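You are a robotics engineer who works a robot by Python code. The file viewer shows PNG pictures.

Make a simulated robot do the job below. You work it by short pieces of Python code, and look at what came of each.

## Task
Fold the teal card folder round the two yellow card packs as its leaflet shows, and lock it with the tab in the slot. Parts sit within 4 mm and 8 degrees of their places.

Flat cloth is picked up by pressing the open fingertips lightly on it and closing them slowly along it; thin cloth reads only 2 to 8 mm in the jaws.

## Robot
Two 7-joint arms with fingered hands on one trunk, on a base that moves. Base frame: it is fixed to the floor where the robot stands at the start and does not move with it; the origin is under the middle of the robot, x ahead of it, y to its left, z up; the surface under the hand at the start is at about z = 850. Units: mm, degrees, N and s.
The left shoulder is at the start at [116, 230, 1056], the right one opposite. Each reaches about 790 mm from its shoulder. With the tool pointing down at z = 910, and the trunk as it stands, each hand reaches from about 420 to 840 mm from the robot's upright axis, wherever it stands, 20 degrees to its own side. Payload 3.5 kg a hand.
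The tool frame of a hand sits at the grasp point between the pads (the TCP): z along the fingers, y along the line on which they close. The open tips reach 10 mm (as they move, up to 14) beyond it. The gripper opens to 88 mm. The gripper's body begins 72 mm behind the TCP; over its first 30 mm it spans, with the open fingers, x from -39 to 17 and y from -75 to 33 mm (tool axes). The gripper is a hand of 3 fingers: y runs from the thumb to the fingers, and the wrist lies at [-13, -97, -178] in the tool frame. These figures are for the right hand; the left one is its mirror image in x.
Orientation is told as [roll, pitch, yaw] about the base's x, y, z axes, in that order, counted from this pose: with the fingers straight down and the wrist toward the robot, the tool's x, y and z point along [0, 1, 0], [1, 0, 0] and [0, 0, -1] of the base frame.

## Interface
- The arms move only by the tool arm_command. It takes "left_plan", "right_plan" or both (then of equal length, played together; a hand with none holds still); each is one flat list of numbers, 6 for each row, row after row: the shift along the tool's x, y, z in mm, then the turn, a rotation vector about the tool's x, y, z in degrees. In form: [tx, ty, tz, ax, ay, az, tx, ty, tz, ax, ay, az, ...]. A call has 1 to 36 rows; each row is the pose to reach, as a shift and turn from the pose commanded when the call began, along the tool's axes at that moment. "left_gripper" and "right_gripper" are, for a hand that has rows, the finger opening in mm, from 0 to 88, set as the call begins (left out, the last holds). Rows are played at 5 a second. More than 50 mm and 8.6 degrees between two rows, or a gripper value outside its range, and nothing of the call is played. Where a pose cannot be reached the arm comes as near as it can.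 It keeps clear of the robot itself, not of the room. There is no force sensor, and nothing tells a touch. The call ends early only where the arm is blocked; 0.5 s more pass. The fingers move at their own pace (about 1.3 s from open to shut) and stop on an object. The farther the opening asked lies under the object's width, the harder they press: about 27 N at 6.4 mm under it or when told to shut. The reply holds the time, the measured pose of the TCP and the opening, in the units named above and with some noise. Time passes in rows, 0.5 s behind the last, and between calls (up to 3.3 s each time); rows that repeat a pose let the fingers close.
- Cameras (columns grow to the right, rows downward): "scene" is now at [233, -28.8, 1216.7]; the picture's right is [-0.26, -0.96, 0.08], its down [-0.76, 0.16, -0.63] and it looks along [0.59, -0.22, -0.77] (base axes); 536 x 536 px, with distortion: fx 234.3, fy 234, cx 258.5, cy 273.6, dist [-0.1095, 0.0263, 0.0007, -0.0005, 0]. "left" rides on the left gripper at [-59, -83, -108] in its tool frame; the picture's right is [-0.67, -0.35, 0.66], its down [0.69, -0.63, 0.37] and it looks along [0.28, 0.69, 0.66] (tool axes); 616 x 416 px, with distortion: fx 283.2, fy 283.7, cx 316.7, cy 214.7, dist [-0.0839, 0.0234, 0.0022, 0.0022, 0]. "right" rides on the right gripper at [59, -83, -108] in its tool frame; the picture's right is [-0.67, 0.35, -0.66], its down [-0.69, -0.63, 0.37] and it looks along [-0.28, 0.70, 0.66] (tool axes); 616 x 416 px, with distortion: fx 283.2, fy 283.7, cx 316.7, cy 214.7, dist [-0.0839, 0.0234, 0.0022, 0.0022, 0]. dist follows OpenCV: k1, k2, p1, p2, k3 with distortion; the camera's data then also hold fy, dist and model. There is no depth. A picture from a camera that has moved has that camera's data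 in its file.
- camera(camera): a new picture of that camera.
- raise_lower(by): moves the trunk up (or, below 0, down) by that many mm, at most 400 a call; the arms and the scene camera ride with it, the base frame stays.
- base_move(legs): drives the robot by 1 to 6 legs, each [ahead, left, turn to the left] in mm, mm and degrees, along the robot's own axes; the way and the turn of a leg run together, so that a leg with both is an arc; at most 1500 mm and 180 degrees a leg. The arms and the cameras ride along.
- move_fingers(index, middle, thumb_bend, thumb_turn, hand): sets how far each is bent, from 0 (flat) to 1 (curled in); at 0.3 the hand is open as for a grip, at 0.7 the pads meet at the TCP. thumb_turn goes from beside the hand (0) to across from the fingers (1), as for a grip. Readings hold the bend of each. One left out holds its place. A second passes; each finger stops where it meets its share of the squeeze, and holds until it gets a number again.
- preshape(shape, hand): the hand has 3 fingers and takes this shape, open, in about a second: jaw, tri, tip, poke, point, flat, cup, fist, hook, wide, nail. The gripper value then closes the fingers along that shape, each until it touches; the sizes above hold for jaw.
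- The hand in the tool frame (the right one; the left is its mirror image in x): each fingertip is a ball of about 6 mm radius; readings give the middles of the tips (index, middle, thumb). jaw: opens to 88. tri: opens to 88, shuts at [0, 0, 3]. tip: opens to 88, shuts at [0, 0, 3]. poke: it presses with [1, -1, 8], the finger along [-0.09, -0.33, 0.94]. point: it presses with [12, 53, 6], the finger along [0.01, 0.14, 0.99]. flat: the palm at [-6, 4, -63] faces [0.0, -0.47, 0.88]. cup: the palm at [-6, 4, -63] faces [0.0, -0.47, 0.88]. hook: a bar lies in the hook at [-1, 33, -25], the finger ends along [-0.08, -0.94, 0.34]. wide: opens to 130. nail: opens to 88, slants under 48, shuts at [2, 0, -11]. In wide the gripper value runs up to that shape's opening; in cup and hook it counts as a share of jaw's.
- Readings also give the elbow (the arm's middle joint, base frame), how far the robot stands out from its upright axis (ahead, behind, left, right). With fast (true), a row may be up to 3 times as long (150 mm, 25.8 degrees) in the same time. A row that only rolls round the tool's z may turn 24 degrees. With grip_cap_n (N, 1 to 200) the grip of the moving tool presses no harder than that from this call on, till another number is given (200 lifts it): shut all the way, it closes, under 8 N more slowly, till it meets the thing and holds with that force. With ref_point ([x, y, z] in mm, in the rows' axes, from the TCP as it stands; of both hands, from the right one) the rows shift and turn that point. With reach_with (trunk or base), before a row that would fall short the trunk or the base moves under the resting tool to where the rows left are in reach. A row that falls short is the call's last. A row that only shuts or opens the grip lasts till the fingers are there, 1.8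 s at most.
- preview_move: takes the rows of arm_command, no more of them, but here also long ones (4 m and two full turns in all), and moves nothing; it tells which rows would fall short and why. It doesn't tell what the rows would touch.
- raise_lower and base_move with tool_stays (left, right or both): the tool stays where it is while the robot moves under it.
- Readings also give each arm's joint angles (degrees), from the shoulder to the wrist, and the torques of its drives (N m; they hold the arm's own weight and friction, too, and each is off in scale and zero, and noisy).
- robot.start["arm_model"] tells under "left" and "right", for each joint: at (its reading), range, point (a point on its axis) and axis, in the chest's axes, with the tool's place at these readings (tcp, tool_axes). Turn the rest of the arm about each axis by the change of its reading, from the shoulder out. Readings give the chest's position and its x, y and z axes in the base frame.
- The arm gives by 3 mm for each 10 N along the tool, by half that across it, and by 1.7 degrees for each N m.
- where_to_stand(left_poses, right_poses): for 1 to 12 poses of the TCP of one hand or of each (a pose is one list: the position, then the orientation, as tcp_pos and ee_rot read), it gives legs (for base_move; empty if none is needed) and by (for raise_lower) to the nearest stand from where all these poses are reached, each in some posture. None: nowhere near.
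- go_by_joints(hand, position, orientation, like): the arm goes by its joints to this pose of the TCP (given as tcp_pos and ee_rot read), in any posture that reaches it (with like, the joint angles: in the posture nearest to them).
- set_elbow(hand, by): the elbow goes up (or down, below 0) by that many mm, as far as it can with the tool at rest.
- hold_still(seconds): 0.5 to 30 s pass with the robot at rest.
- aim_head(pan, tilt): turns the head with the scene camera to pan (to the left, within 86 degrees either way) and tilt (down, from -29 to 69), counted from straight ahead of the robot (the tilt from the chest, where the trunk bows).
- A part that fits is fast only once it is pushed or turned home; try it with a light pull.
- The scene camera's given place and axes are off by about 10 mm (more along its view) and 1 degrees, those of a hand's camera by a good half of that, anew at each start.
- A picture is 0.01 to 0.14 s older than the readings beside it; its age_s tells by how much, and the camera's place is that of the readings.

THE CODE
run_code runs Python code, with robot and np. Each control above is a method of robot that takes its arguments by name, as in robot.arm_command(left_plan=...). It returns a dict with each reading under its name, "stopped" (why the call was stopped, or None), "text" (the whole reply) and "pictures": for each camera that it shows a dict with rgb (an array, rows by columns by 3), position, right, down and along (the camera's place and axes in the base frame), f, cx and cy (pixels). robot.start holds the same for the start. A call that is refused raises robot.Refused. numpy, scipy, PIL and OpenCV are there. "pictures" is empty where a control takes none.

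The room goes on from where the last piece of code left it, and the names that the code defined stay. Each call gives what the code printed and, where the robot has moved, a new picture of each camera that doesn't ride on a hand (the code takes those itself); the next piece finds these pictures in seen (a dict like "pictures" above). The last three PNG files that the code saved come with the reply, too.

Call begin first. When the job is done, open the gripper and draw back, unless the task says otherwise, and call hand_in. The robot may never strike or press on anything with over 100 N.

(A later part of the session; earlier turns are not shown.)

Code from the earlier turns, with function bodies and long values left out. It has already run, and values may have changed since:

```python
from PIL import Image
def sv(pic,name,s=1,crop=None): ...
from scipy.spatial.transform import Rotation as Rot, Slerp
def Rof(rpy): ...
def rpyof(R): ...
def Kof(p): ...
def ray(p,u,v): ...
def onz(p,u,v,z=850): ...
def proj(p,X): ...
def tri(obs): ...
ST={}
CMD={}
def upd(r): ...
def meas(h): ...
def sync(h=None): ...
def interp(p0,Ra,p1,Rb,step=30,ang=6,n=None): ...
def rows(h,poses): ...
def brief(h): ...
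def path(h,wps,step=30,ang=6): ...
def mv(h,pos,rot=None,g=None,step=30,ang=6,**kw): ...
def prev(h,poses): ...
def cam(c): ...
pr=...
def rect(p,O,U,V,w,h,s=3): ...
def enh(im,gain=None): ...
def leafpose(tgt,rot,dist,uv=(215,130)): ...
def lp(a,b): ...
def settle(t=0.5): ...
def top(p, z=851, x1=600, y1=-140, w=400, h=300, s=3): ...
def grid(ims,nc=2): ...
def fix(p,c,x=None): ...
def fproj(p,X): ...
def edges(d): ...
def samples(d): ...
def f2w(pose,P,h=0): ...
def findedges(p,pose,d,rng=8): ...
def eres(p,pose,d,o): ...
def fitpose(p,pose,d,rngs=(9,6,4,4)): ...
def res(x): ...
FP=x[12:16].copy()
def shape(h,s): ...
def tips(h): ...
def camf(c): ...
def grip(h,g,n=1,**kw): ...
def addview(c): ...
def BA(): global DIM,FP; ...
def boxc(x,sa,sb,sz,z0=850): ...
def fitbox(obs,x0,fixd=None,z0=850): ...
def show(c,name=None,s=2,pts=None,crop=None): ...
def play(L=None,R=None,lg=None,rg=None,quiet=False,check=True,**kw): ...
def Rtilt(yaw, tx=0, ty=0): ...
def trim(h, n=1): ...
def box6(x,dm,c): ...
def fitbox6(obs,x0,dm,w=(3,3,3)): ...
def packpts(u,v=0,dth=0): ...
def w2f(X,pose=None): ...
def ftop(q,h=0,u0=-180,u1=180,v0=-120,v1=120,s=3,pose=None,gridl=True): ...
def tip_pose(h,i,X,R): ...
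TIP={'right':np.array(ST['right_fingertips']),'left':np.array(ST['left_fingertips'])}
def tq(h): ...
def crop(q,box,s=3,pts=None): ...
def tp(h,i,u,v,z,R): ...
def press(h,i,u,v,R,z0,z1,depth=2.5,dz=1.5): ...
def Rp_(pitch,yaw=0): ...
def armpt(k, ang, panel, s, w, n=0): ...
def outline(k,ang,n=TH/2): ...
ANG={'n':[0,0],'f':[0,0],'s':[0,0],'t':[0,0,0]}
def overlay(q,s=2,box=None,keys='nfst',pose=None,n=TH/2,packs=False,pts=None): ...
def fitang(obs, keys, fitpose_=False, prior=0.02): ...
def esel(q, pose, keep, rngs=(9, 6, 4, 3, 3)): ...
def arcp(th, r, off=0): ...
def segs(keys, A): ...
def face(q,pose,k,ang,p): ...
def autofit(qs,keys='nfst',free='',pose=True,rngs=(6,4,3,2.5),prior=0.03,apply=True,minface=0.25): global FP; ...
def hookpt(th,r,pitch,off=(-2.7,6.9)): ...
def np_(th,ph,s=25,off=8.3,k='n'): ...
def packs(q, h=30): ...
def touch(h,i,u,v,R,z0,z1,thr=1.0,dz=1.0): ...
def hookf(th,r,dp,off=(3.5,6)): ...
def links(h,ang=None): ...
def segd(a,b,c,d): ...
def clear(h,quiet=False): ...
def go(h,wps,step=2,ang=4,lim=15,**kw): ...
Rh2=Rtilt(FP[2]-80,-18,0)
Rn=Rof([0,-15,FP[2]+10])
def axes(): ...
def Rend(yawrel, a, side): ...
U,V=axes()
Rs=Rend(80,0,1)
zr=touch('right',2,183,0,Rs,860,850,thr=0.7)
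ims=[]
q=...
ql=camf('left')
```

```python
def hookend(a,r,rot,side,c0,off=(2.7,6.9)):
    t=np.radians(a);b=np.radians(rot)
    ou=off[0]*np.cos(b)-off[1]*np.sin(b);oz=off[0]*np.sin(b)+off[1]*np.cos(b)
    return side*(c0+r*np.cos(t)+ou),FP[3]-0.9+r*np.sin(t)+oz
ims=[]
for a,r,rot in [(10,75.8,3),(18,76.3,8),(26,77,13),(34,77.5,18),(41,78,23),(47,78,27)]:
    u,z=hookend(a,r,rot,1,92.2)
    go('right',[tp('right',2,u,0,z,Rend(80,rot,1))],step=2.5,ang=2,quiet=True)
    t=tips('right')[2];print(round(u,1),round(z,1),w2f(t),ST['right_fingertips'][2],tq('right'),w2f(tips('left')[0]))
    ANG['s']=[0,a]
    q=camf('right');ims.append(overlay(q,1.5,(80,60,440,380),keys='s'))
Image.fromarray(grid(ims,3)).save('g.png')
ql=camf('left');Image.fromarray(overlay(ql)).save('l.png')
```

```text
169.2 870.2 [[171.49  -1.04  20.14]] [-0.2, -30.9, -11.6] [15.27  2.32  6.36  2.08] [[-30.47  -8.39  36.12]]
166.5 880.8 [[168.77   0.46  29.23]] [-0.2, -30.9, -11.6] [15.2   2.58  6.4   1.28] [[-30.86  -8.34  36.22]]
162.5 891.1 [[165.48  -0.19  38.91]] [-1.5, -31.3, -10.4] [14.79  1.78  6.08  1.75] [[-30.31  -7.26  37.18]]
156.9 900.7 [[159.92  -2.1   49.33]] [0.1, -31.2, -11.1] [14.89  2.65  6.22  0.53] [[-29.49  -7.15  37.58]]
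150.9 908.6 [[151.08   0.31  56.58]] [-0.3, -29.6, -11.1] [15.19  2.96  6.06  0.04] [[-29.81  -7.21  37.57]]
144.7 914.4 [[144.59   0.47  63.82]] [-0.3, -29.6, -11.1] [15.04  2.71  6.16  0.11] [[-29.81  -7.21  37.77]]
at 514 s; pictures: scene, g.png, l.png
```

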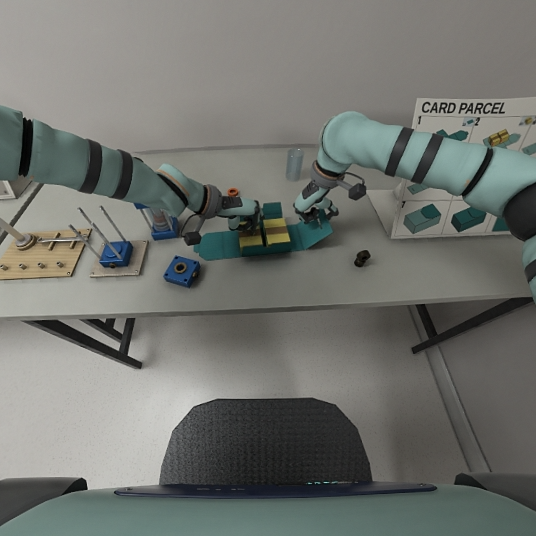

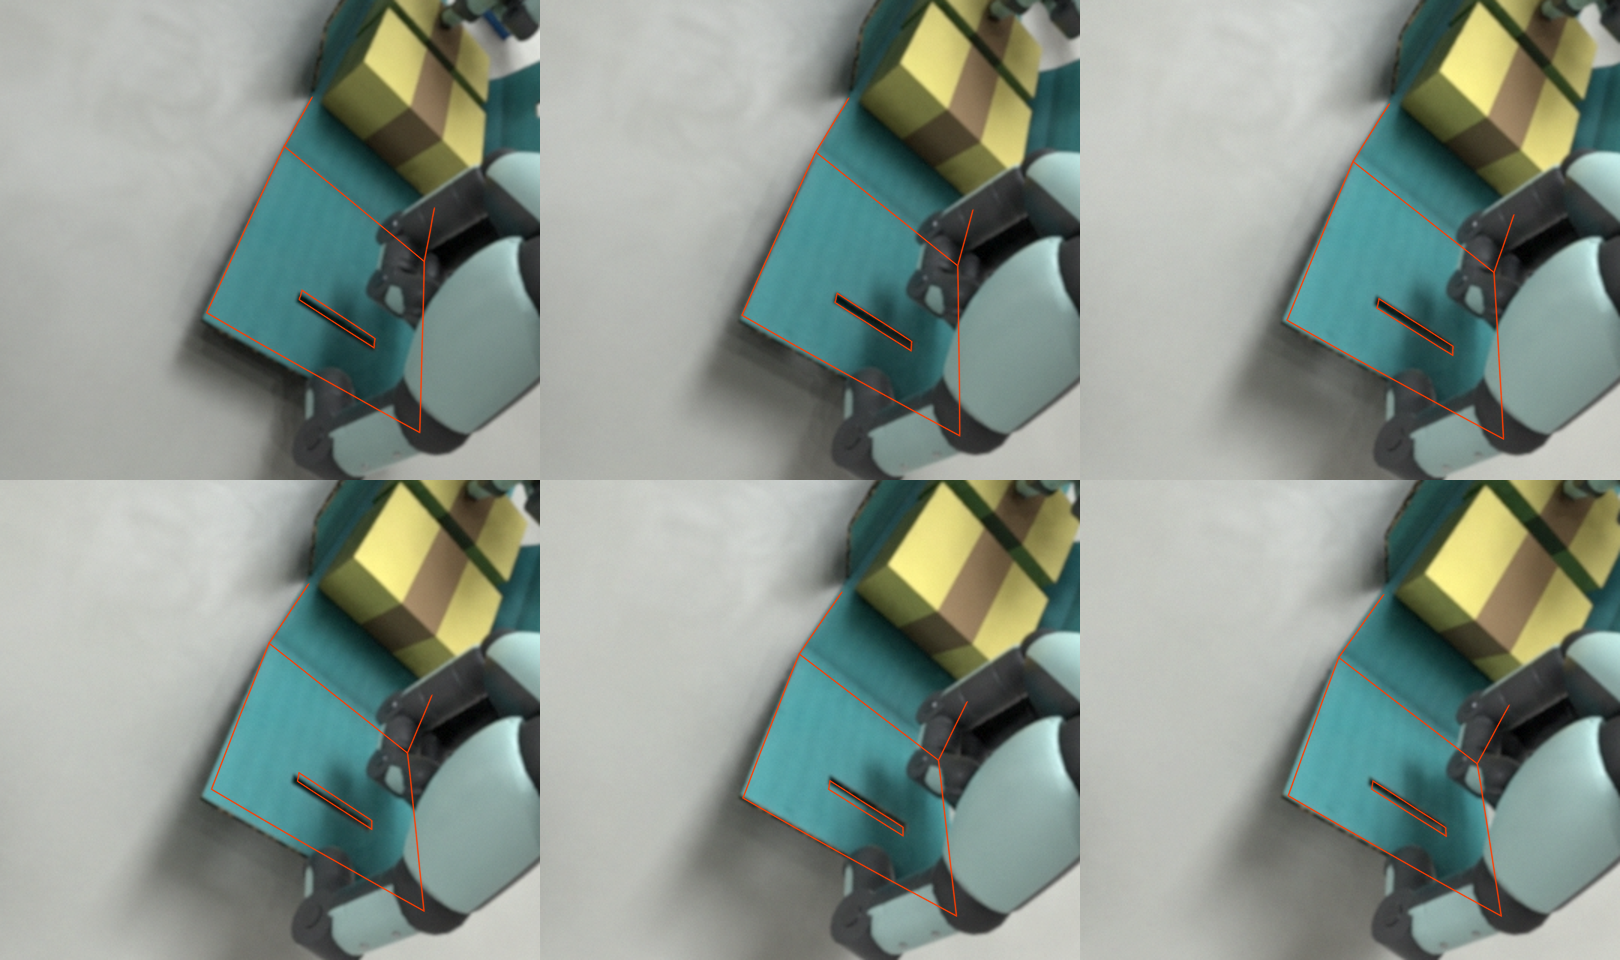

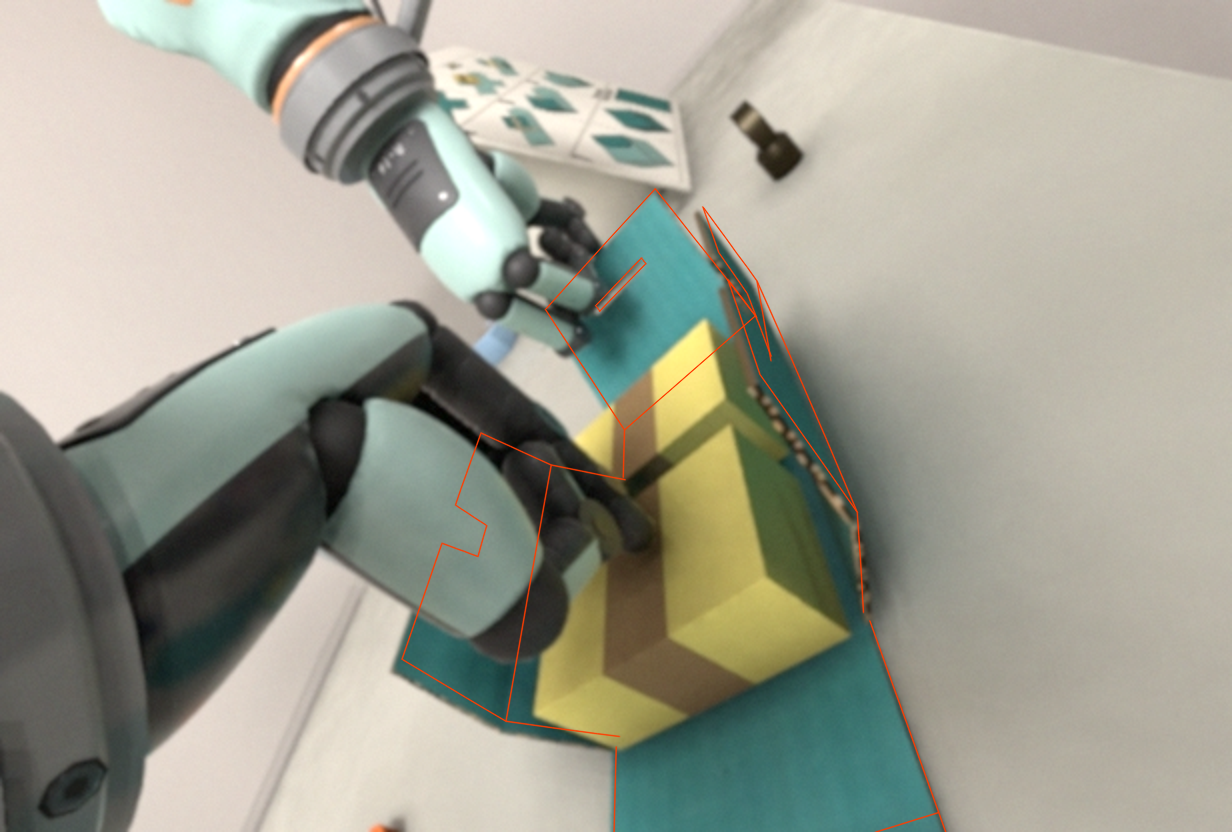

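```python
W=[]
for a,r,rot in [(36,79,20),(26,80,13),(24,92,12)]:
    u,z=hookend(a,r,rot,1,92.2);W.append(tp('right',2,u,0,z,Rend(80,rot,1)))
go('right',W,step=4,ang=3,quiet=True)
go('right',[tp('right',2,180,-10,960,Rend(60,10,1))],step=10,quiet=True)
go('left',[tp('left',0,-20,-2,960,Rh2),(np.array([420,-190,1030]),Rof([0,0,-30]))],step=12,ang=6,quiet=True);clear('left')
go('right',[(f2w(FP,[[70,0,140]])[0],Rof([0,22,FP[2]+5]))],step=20,ang=6,quiet=True); settle()
q=camf('right');ql=camf('left');ANG['s']=[0,22]
autofit([q,ql],'nfst','nfs',rngs=(8,6,4,3,2.5))
Image.fromarray(overlay(q)).save('r.png');Image.fromarray(overlay(ql)).save('l.png')
Image.fromarray(ftop(q,30,-70,70,-60,60,5)).save('g.png');print(np.array(packs(q)))
```

```text
left hand would fall short: row 3, 4, 5, 6, 7 (row 3: joint 3 at its end (1 is at the shoulder); short by 10.0 mm and 3.0 degrees; another posture of the arm reaches the last pose; with reach_with the robot looks for a place from which the rows are in reach)
left fingertips at the last pose, as now bent (base frame): [[421.0, -193.0, 1028.0], [422.0, -182.0, 1070.0], [416.0, -193.0, 1065.0]]
Traceback (most recent call last):
  File "code88", line 7, in <module>
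    go('left',[tp('left',0,-20,-2,960,Rh2),(np.array([420,-190,1030]),Rof([0,0,-30]))],step=12,ang=6,quiet=True);clear('left')
    ~~^^^^^^^^^^^^^^^^^^^^^^^^^^^^^^^^^^^^^^^^^^^^^^^^^^^^^^^^^^^^^^^^^^^^^^^^^^^^^^^^^^^^^^^^^^^^^^^^^^^^^^^^^^
  File "code78", line 14, in go
    play(L=P[i:i+12],**k) if h=='left' else play(R=P[i:i+12],**k)
    ~~~~^^^^^^^^^^^^^^^^^
  File "code20", line 12, in play
    if 'every row is in reach' not in t: print(t); raise RuntimeError('preview short')
                                                   ^^^^^^^^^^^^^^^^^^^^^^^^^^^^^^^^^^^
RuntimeError: preview short
at 521 s; pictures: scene
```

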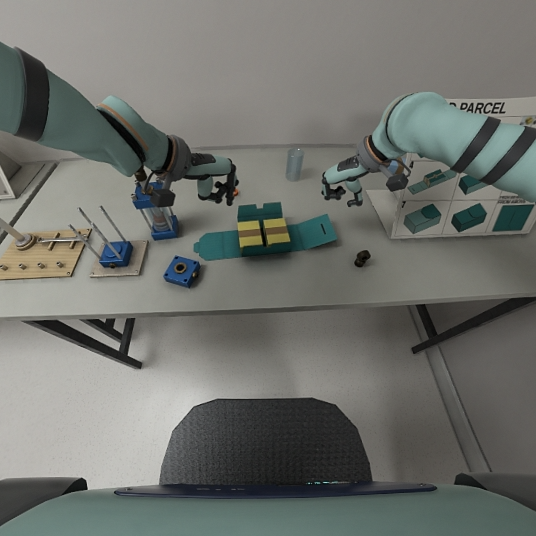

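```python
print(ST['left_joint angles'],brief('left'));clear('left')
r=upd(robot.set_elbow(hand='left',by=-50)); print(ST['left_joint angles']);clear('left')
go('left',[(np.array([420,-200,1030]),Rof([0,0,-30]))],step=12,ang=6,quiet=True);clear('left');print(ST['left_joint angles'])
go('right',[(f2w(FP,[[70,0,140]])[0],Rof([0,22,FP[2]+5]))],step=20,ang=6,quiet=True); settle()
q=camf('right');ql=camf('left');ANG['s']=[0,22]
autofit([q,ql],'nfst','nfs',rngs=(8,6,4,3,2.5))
Image.fromarray(overlay(q)).save('r.png');Image.fromarray(overlay(ql)).save('l.png')
Image.fromarray(ftop(q,30,-70,70,-60,60,5)).save('g.png');print(np.array(packs(q)))
```

```text
[145.4, 52.3, -143.2, 112.2, 51.5, 8.7, 71.6] left: pos [ 446.3 -258.3  990.8] rot [ -1.6 -10.5 -54.6] err [ 0.49 -0.54  0.39] ang 0.1 gap 0.0
left elbow [ 216.    2. 1335.] clear [(96, 'wrist', 'eye'), (104, 'hand', 'eye'), (116, 'wrist', 'cyl')]
[136.6, 60.5, -129.0, 112.9, -56.6, 9.0, 173.5]
left elbow [ 222.   43. 1299.] clear [(98, 'wrist', 'eye'), (106, 'hand', 'eye'), (117, 'wrist', 'cyl')]
left hand would fall short: row 4, 5, 6, 7 (row 4: joint 3, 7 at its end (1 is at the shoulder); short by 6.0 mm and 3.0 degrees; another posture of the arm reaches the last pose; with reach_with the robot looks for a place from which the rows are in reach)
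left fingertips at the last pose, as now bent (base frame): [[421.0, -203.0, 1028.0], [422.0, -192.0, 1070.0], [416.0, -203.0, 1065.0]]
Traceback (most recent call last):
  File "code89", line 4, in <module>
    go('left',[(np.array([420,-200,1030]),Rof([0,0,-30]))],step=12,ang=6,quiet=True);clear('left');print(ST['left_joint angles'])
    ~~^^^^^^^^^^^^^^^^^^^^^^^^^^^^^^^^^^^^^^^^^^^^^^^^^^^^^^^^^^^^^^^^^^^^^^^^^^^^^^
  File "code78", line 14, in go
    play(L=P[i:i+12],**k) if h=='left' else play(R=P[i:i+12],**k)
    ~~~~^^^^^^^^^^^^^^^^^
  File "code20", line 12, in play
    if 'every row is in reach' not in t: print(t); raise RuntimeError('preview short')
                                                   ^^^^^^^^^^^^^^^^^^^^^^^^^^^^^^^^^^^
RuntimeError: preview short
at 523 s; pictures: scene
```

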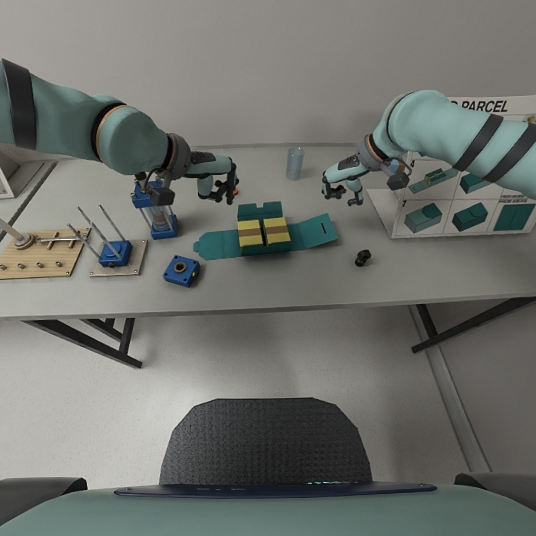

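```python
go('right',[(np.array([400,-560,1060]),Rof([0,0,30]))],step=20,ang=6,quiet=True);clear('right')
p,R=CMD['left']
for d in ([0,0,130],[0,-30,130],[-20,-40,100]):
    t=robot.preview_move(left_plan=rows('left',path('left',[(p+d,R)],20)))['text'];print(d,t)
```

```text
right elbow [ 122. -829. 1204.] clear [(178, 'hand', 'leaf'), (214, 'hand', 'leaf2'), (225, 'wrist', 'leaf')]
[0, 0, 130] every row is in reach
left fingertips at the last pose, as now bent (base frame): [[446.0, -260.0, 1119.0], [448.0, -245.0, 1159.0], [438.0, -253.0, 1154.0]]
[0, -30, 130] every row is in reach
left fingertips at the last pose, as now bent (base frame): [[446.0, -290.0, 1119.0], [448.0, -274.0, 1159.0], [438.0, -283.0, 1154.0]]
[-20, -40, 100] every row is in reach
left fingertips at the last pose, as now bent (base frame): [[426.0, -301.0, 1089.0], [428.0, -285.0, 1129.0], [418.0, -293.0, 1124.0]]
at 525 s; pictures: scene
```

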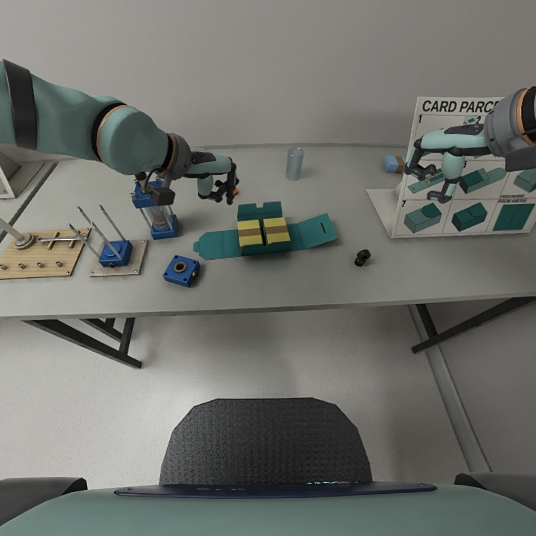

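```python
go('left',[(p+[-10,0,150],R)],step=20,ang=6);print(ST['left_joint angles']);clear('left')
r=upd(robot.go_by_joints(hand='left',position=[400,-200,1130],orientation=[0,0,-25],like=[125,60,-75,110,120,-90,105]))
print(r['stopped'],ST['left_joint angles']);settle(1);sync('left');print(brief('left'));clear('left')
mv('left',[420,-200,1040],[0,0,-25]);clear('left');print(ST['left_joint angles'])
go('right',[(f2w(FP,[[70,0,140]])[0],Rof([0,22,FP[2]+5]))],step=20,ang=6,quiet=True); settle()
q=camf('right');ql=camf('left');ANG['s']=[0,22]
autofit([q,ql],'nfst','nfs',rngs=(8,6,4,3,2.5))
Image.fromarray(overlay(q)).save('r.png');Image.fromarray(overlay(ql)).save('l.png')
Image.fromarray(ftop(q,30,-70,70,-60,60,5)).save('g.png');print(np.array(packs(q)))
```

```text
left: pos [ 438.1 -258.  1140.9] rot [ -1.7 -10.5 -54.6] err [ 2.29 -0.24  0.49] ang 0.1 gap 0.0
[149.9, 66.3, -122.1, 104.6, -45.6, 35.9, 157.8]
left elbow [ 171.   55. 1340.] clear [(201, 'hand', 'eye'), (211, 'wrist', 'eye'), (232, 'hand', 'cyl')]
None [98.8, 67.7, -46.9, 116.8, 119.4, -104.6, 81.3]
left: pos [ 399.4 -200.8 1130.3] rot [ -0.1  -0.1 -25.2] err [0. 0. 0.] ang 0.0 gap 0.0
left elbow [ 234.  106. 1197.] clear [(190, 'hand', 'eye'), (206, 'fore0', 'rod1'), (208, 'upper', 'rod1')]
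left: pos [ 420.7 -199.  1039.7] rot [  0.    0.  -24.6] err [ 0.7  1.  -0.3] ang 0.4 gap 0.0
left elbow [ 239.  114. 1143.] clear [(117, 'hand', 'eye'), (137, 'hand', 'cyl'), (147, 'fore0', 'rod1')]
[85.7, 65.7, -48.8, 120.7, 103.0, -96.1, 78.7]
{'n': array([59.5, 22. ]), 'f': array([63.7, 22.7]), 's': array([ 3.4, 17.6])} [ 465.35 -325.72    7.12  850.91] rms 0.24 {'n0': 7, 'f0': 9, 'f1': 21, 's0': 9, 's1': 36, 't0': 17, 't1': 40, 't2': 7}
[[-57.6  -4.8  39.4 -38.6]
 [  5.2  58.6  39.6 -38.8]]
at 536 s; pictures: scene, r.png, l.png, g.png
```

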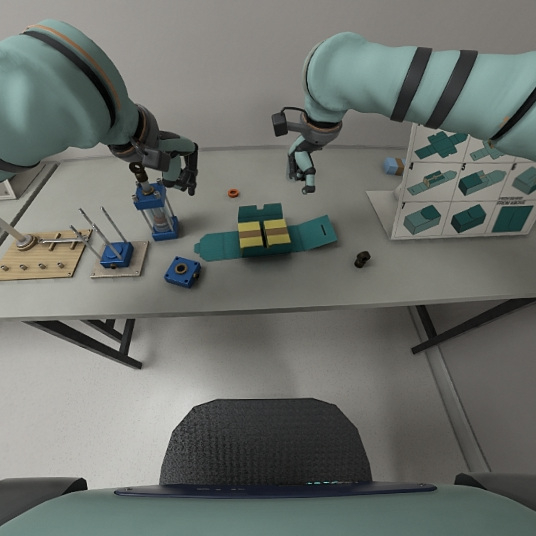

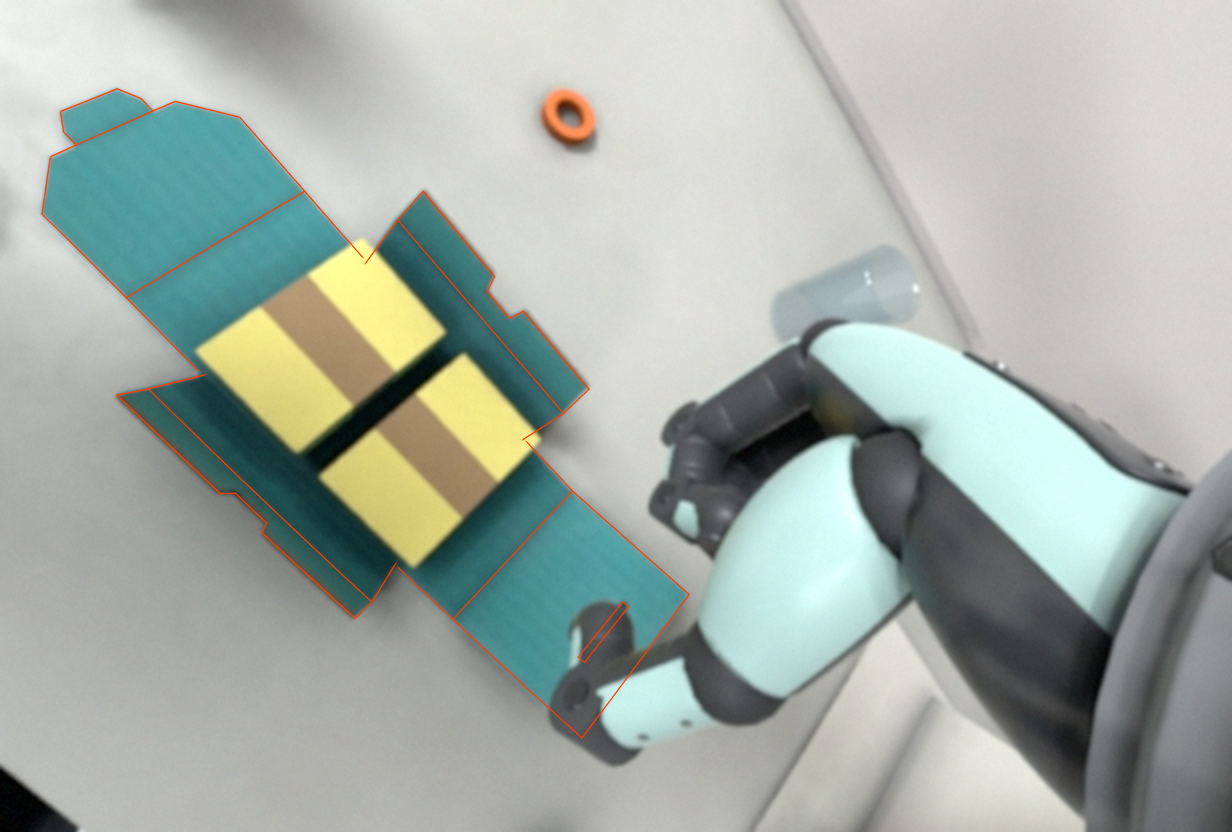

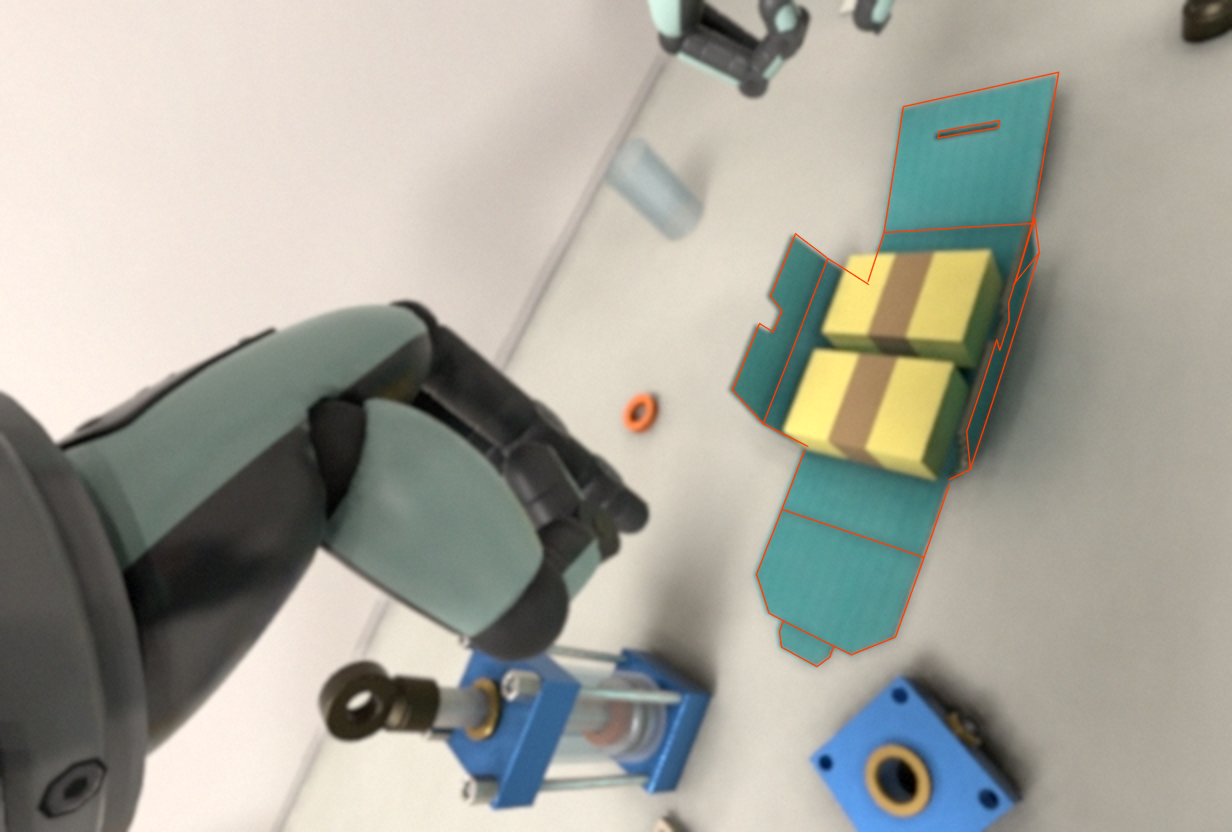

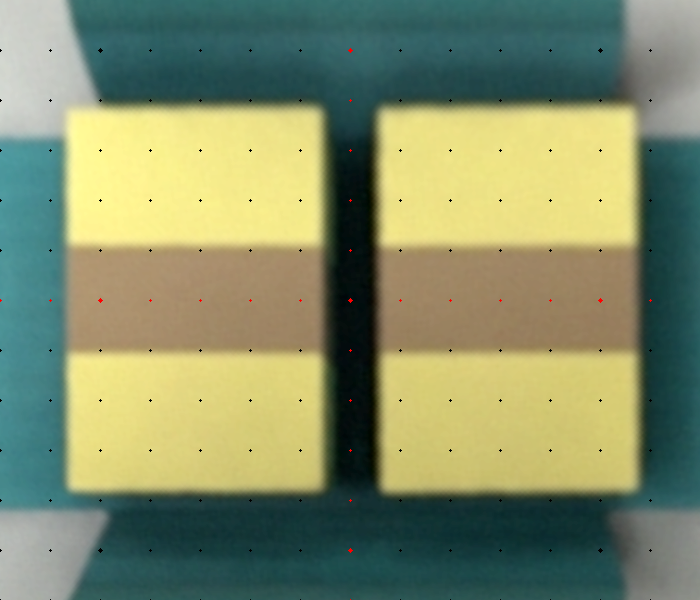

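```python
print('cap',[onz(ql,u/2,v/2,868)[:2] for u,v in [(903,677),(810,760),(1018,800)]])
print('cyl base',[onz(ql,u/2,v/2,850)[:2] for u,v in [(711,692),(678,790)]],'top',[onz(ql,u/2,v/2,965)[:2] for u,v in [(552,672),(498,806)]])
print('clevis',onz(ql,1195/2,25/2,862),onz(fix(pr,'right'),560/2,815/2,862))
shape('right','wide'); grip('right',130,4)
for g in (110,95,85,70,50,35,25):
    grip('right',g,4)
grip('right',130,6)
```

```text
cap [array([ 389.91, -183.13]), array([ 407.96, -127.58]), array([ 335.54, -167.98])]
cyl base [array([ 479.6 , -113.59]), array([468.6 , -58.16])] top [array([ 485.88, -111.75]), array([476.72, -50.14])]
clevis [ 401.1  -532.06  862.  ] [ 320.86 -986.31  862.  ]
right wide [[5.0, 64.0, -8.0], [-9.4, 66.3, -7.9], [0.2, -69.8, -12.5]] [0.2, 0.19, 0.0, 1.0] 127.0
right gap 129.9 [[5.3, 70.0, -12.2], [-9.0, 71.3, -11.2], [0.1, -71.3, -13.3]] [0.13, 0.15, 0.0, 1.0]
right gap 110.0 [[5.2, 60.0, -4.2], [-8.8, 61.5, -3.3], [0.1, -61.7, -5.7]] [0.23, 0.23, 0.0, 1.0]
right gap 94.2 [[4.6, 52.6, -0.1], [-8.7, 52.8, 1.7], [-0.6, -53.7, -0.2]] [0.29, 0.28, 0.38, 0.97]
right gap 86.0 [[4.9, 47.9, 2.9], [-8.7, 48.3, 3.5], [0.5, -49.4, 1.4]] [0.31, 0.31, 0.31, 0.97]
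right gap 72.1 [[5.6, 40.4, 4.0], [-9.1, 41.1, 2.7], [-0.5, -42.2, 3.1]] [0.38, 0.38, 0.37, 0.98]
right gap 51.2 [[5.0, 31.2, 4.1], [-8.8, 30.6, 4.0], [-0.3, -31.4, 3.3]] [0.47, 0.47, 0.46, 1.0]
right gap 34.2 [[4.5, 22.4, 2.8], [-8.7, 23.7, 2.5], [0.2, -24.3, 3.1]] [0.54, 0.54, 0.55, 1.0]
right gap 26.5 [[4.8, 18.0, 1.9], [-8.7, 17.6, 2.7], [-0.5, -18.5, 1.8]] [0.59, 0.59, 0.58, 1.0]
right gap 129.5 [[5.1, 69.6, -11.7], [-9.1, 70.5, -10.6], [0.0, -71.1, -12.6]] [0.13, 0.15, 0.0, 1.0]
at 552 s; pictures: scene
```

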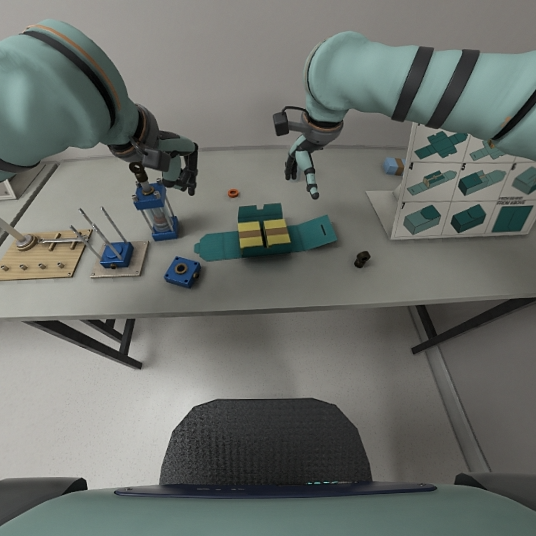

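```python
def fp(u,v,z,R):
    X=f2w(FP,[[u,v]])[0];return (np.array([X[0],X[1],z]),R)
Rw=Rof([0,0,FP[2]])
go('right',[fp(25,-1,930,Rw)],step=15,ang=6,quiet=True);settle();trim('right');print(w2f(tips('right')))
go('right',[fp(25,-1,895,Rw)],step=4,quiet=True);print(w2f(tips('right')))
ims=[overlay(camf('left'),2.2,(330,60,600,300),keys='st')]
for g,z in [(110,901),(94,905),(80,908),(68,910),(58,910)]:
    P=path('right',[fp(25,-0.5,z,Rw)],2);P+=[P[-1]]*2
    play(R=P,rg=g,quiet=True);print(g,ST['right_finger_gap'],w2f(tips('right')).round(1).tolist())
    ims.append(overlay(camf('left'),2.2,(330,60,600,300),keys='st'))
Image.fromarray(grid(ims,3)).save('g.png')
q=camf('right');sv(enh(q['rgb']),'r.png',2)
```

```text
trim right: pos [ 467.5 -351.2  929.9] rot [-0.2  0.   7.2] err [ 0.05 -0.55 -0.1 ] ang 0.2 gap 129.5
[[ 20.32  68.57  90.67]
 [ 34.52  69.49  89.62]
 [ 25.61 -72.12  91.59]]
[[ 18.12  68.34  57.3 ]
 [ 32.73  67.15  55.63]
 [ 23.82 -74.45  58.36]]
110 119.7 [[19.3, 60.5, 57.1], [32.2, 63.2, 58.1], [25.0, -64.9, 57.9]]
94 76.6 [[22.3, 40.7, 50.0], [35.8, 43.3, 50.9], [26.9, -43.8, 51.1]]
80 79.5 [[20.9, 43.6, 51.7], [34.8, 44.1, 51.8], [26.3, -47.0, 53.8]]
68 70.1 [[20.3, 31.6, 51.9], [33.5, 35.5, 53.8], [25.6, -32.3, 52.8]]
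58 51.7 [[20.3, 29.8, 53.9], [34.5, 30.9, 53.9], [25.6, -33.4, 55.6]]
at 566 s; pictures: scene, g.png, r.png
```

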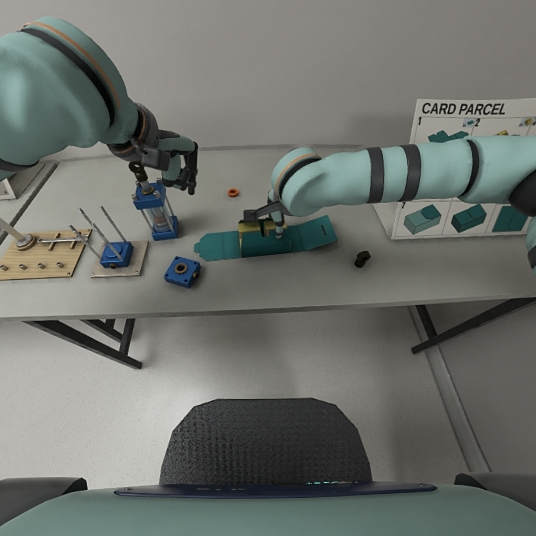

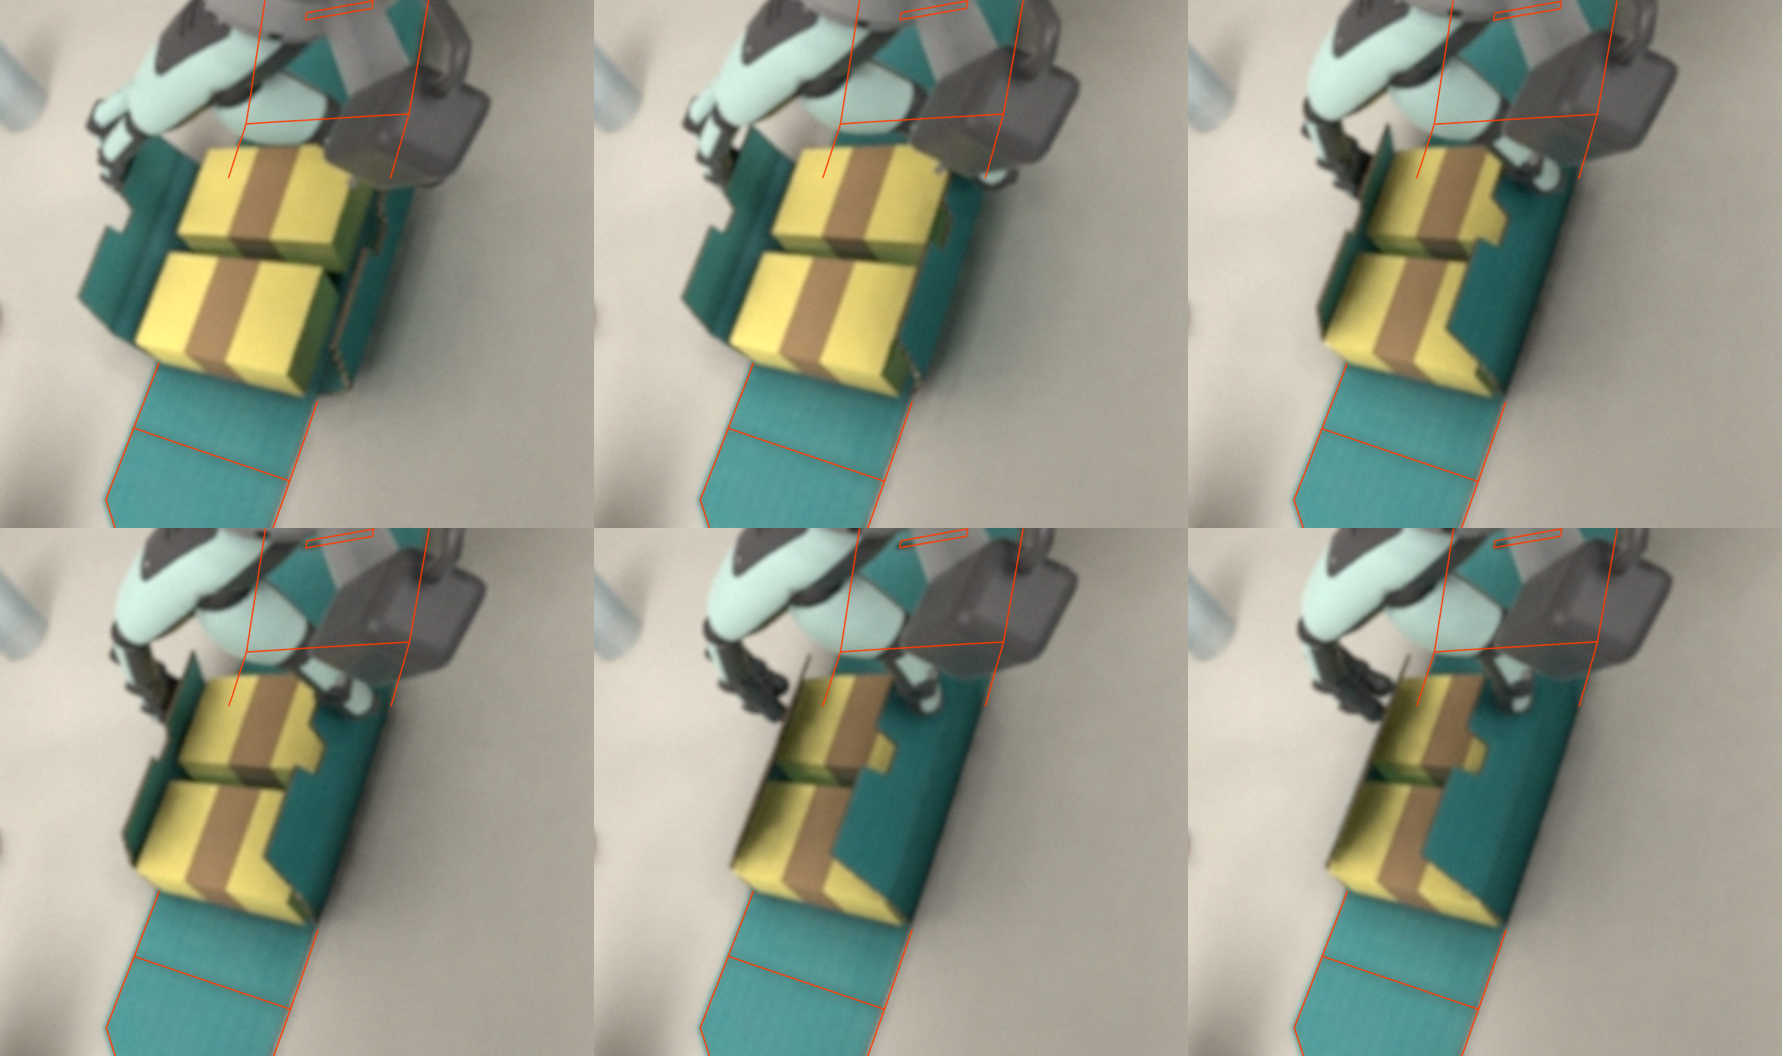

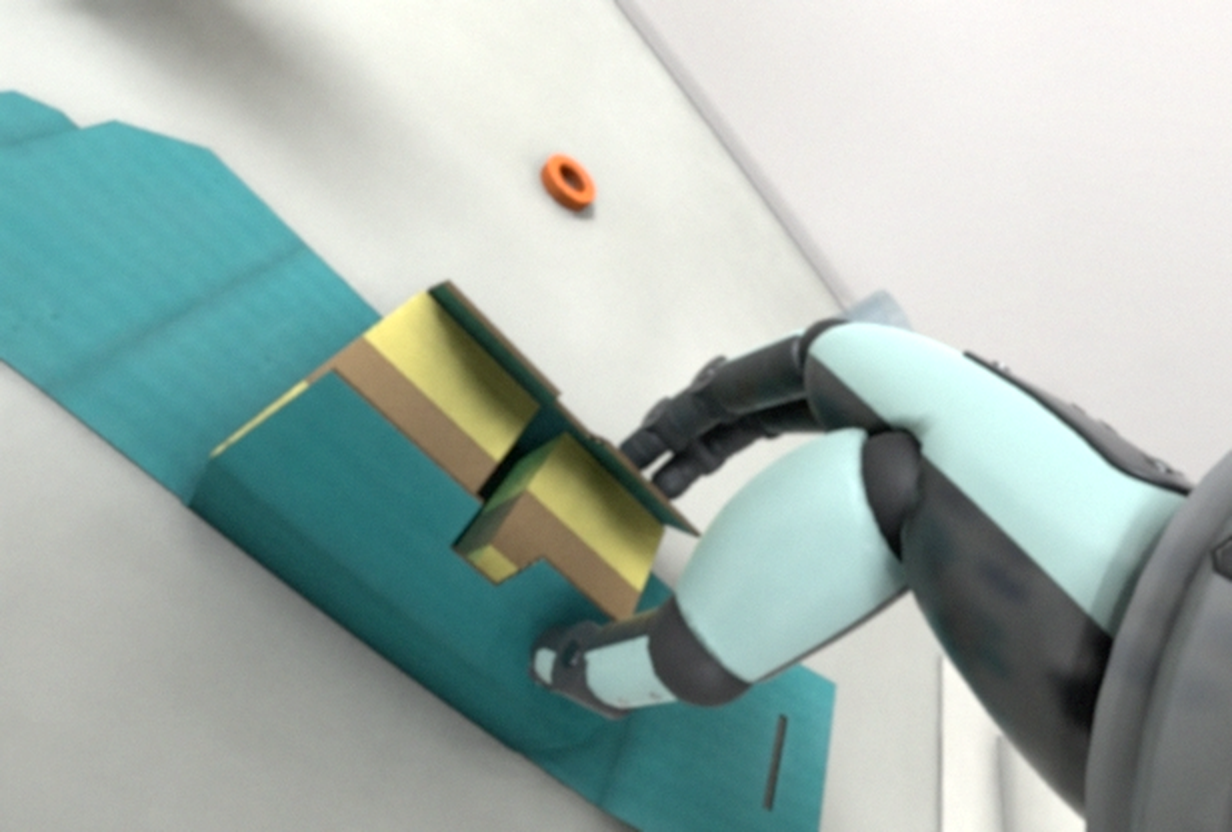

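```python
FPold=FP.copy()
FP[:3]=[462,-371,3.5];Rw=Rof([0,0,FP[2]])
go('right',[fp(25,-0.5,909.5,Rw)],step=3,ang=1,quiet=True);settle()
for g,z in [(80,908),(100,904),(130,897)]:
    P=path('right',[fp(25,-0.5,z,Rw)],2);P+=[P[-1]]*2
    play(R=P,rg=g,quiet=True)
go('right',[fp(25,-0.5,940,Rw)],step=5,quiet=True)
go('right',[(f2w(FP,[[70,0,140]])[0],Rof([0,22,FP[2]+5]))],step=20,ang=6,quiet=True); settle()
q=camf('right');ql=camf('left');ANG['n']=[64,26];ANG['f']=[64,26]
autofit([q,ql],'nfst','nfs',rngs=(12,8,6,4,3,2.5))
Image.fromarray(overlay(q)).save('r.png');Image.fromarray(overlay(ql)).save('l.png')
Image.fromarray(ftop(q,30,-70,70,-60,60,5)).save('g.png');print(np.array(packs(q)))
```

```text
{'n': array([66.6, 28.6]), 'f': array([72.2, 20.9]), 's': array([ 3. , 17.5])} [ 460.8  -357.02    3.47  850.91] rms 0.31 {'n0': 5, 'f0': 9, 'f1': 11, 's0': 14, 's1': 50, 't0': 15, 't1': 39, 't2': 6, 'n1': 4}
[[-57.2  -4.8  37.4 -40.4]
 [  5.2  58.6  37.6 -40.4]]
at 579 s; pictures: scene, r.png, l.png, g.png
```

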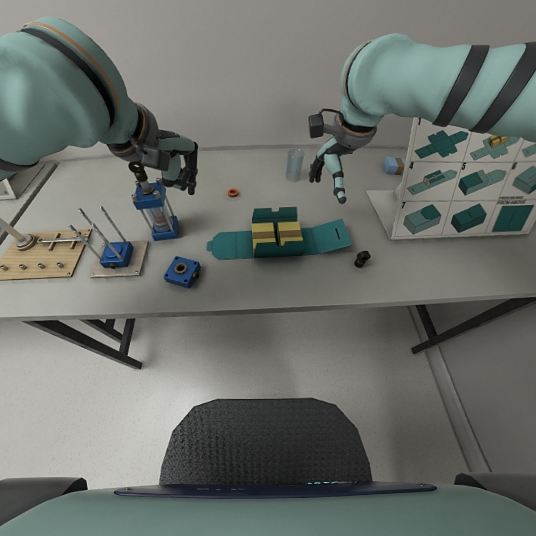

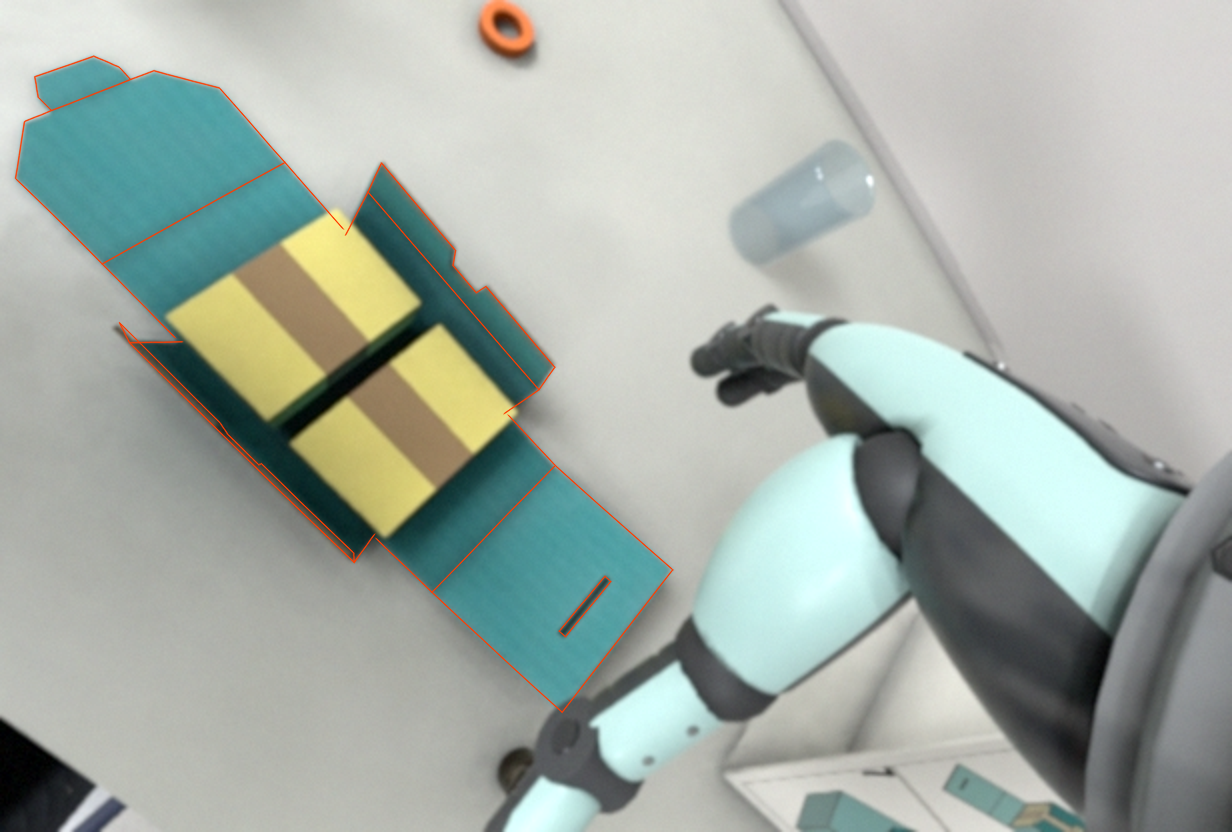

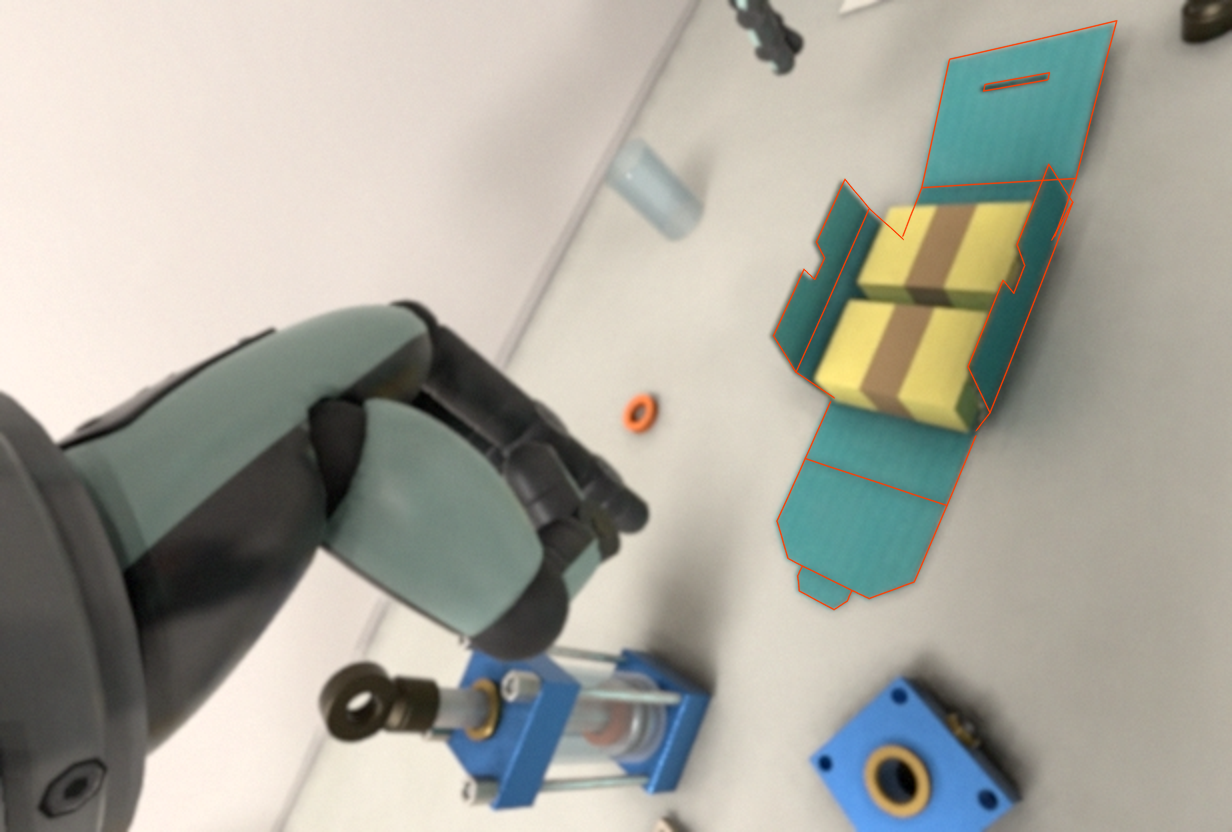

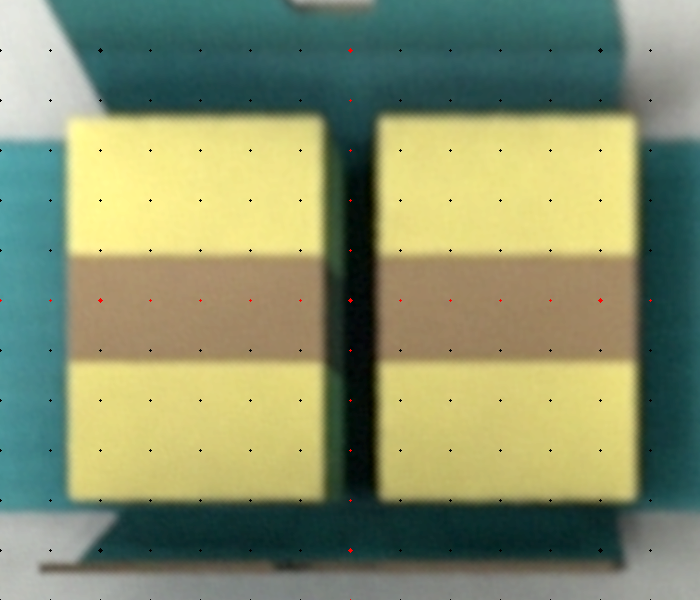

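```python
shape('right','poke'); grip('right',0,3)
r=upd(robot.move_fingers(index=0.69,hand='right')); settle(1); print(ST['right_fingertips'],ST['right_bend'])
TIP['right']=np.array(ST['right_fingertips'])
Rk=Rtilt(FP[2]+70,-18,0)
go('right',[tp('right',0,72,-2,930,Rk),tp('right',0,72,-2,873,Rk)],step=12,ang=6); settle(); trim('right');clear('right')
mv('left',[450,-270,1010],[0,18,-10]);settle();clear('left')
ql=camf('left');FPk=FP.copy();autofit([ql],'nfst','nf');print(np.array(packs(ql)));FPl=FP.copy();FP[:]=FPk
q=camf('right');Image.fromarray(overlay(q,pts=tips('right'))).save('r.png')
Image.fromarray(ftop(ql,30,-70,70,-60,60,5,FPl)).save('g.png')
print(w2f(tips('right')[0]))
```

```text
right poke [[1.0, 5.7, 4.2], [-8.2, -2.3, -35.3], [10.3, 2.1, -31.9]] [0.65, 0.9, 1.0, 0.92] 0.0
right gap 0.0 [[2.7, -1.4, 1.8], [-8.1, -2.7, -40.4], [5.5, -3.2, -33.6]] [0.71, 0.93, 1.0, 1.0]
[[4.1, 0.9, 3.1], [-8.1, -2.7, -40.4], [5.5, -3.2, -33.6]] [0.71, 0.93, 1.0, 1.0]
right: pos [ 464.4 -432.1  873.3] rot [  0.1 -18.2  73.3] err [-2.18 -0.19 -2.37] ang 0.3 gap 22.2
trim right: pos [ 467.3 -431.8  878.1] rot [ -0.1 -17.8  73.4] err [0.72 0.11 2.43] ang 0.2 gap 22.2
right elbow [ 220. -767. 1030.] clear [(75, 'wrist', 'leaf'), (77, 'fore', 'leaf'), (94, 'hand', 'leaf')]
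left: pos [ 450.7 -268.  1007.8] rot [ 0.5 18.  -9.5] err [ 0.7  2.  -2.2] ang 0.6 gap 0.0
left elbow [ 299.   10. 1164.] clear [(137, 'fore0', 'rod1'), (137, 'fore0', 'rod2'), (137, 'upper', 'rod1')]
{'n': array([66.6, 28.6]), 'f': array([70.4, 22.9])} [ 462.32 -355.83    3.46  850.91] rms 0.1 {'f0': 5, 'f1': 8, 's0': 5, 's1': 16, 't0': 11, 't1': 16, 't2': 1}
[[  4.2  67.4  44.2 -41.8]
 [-59.2  -5.2  38.6 -40.8]]
[[73.51 -0.06 22.4 ]]
at 591 s; pictures: scene, r.png, g.png
```

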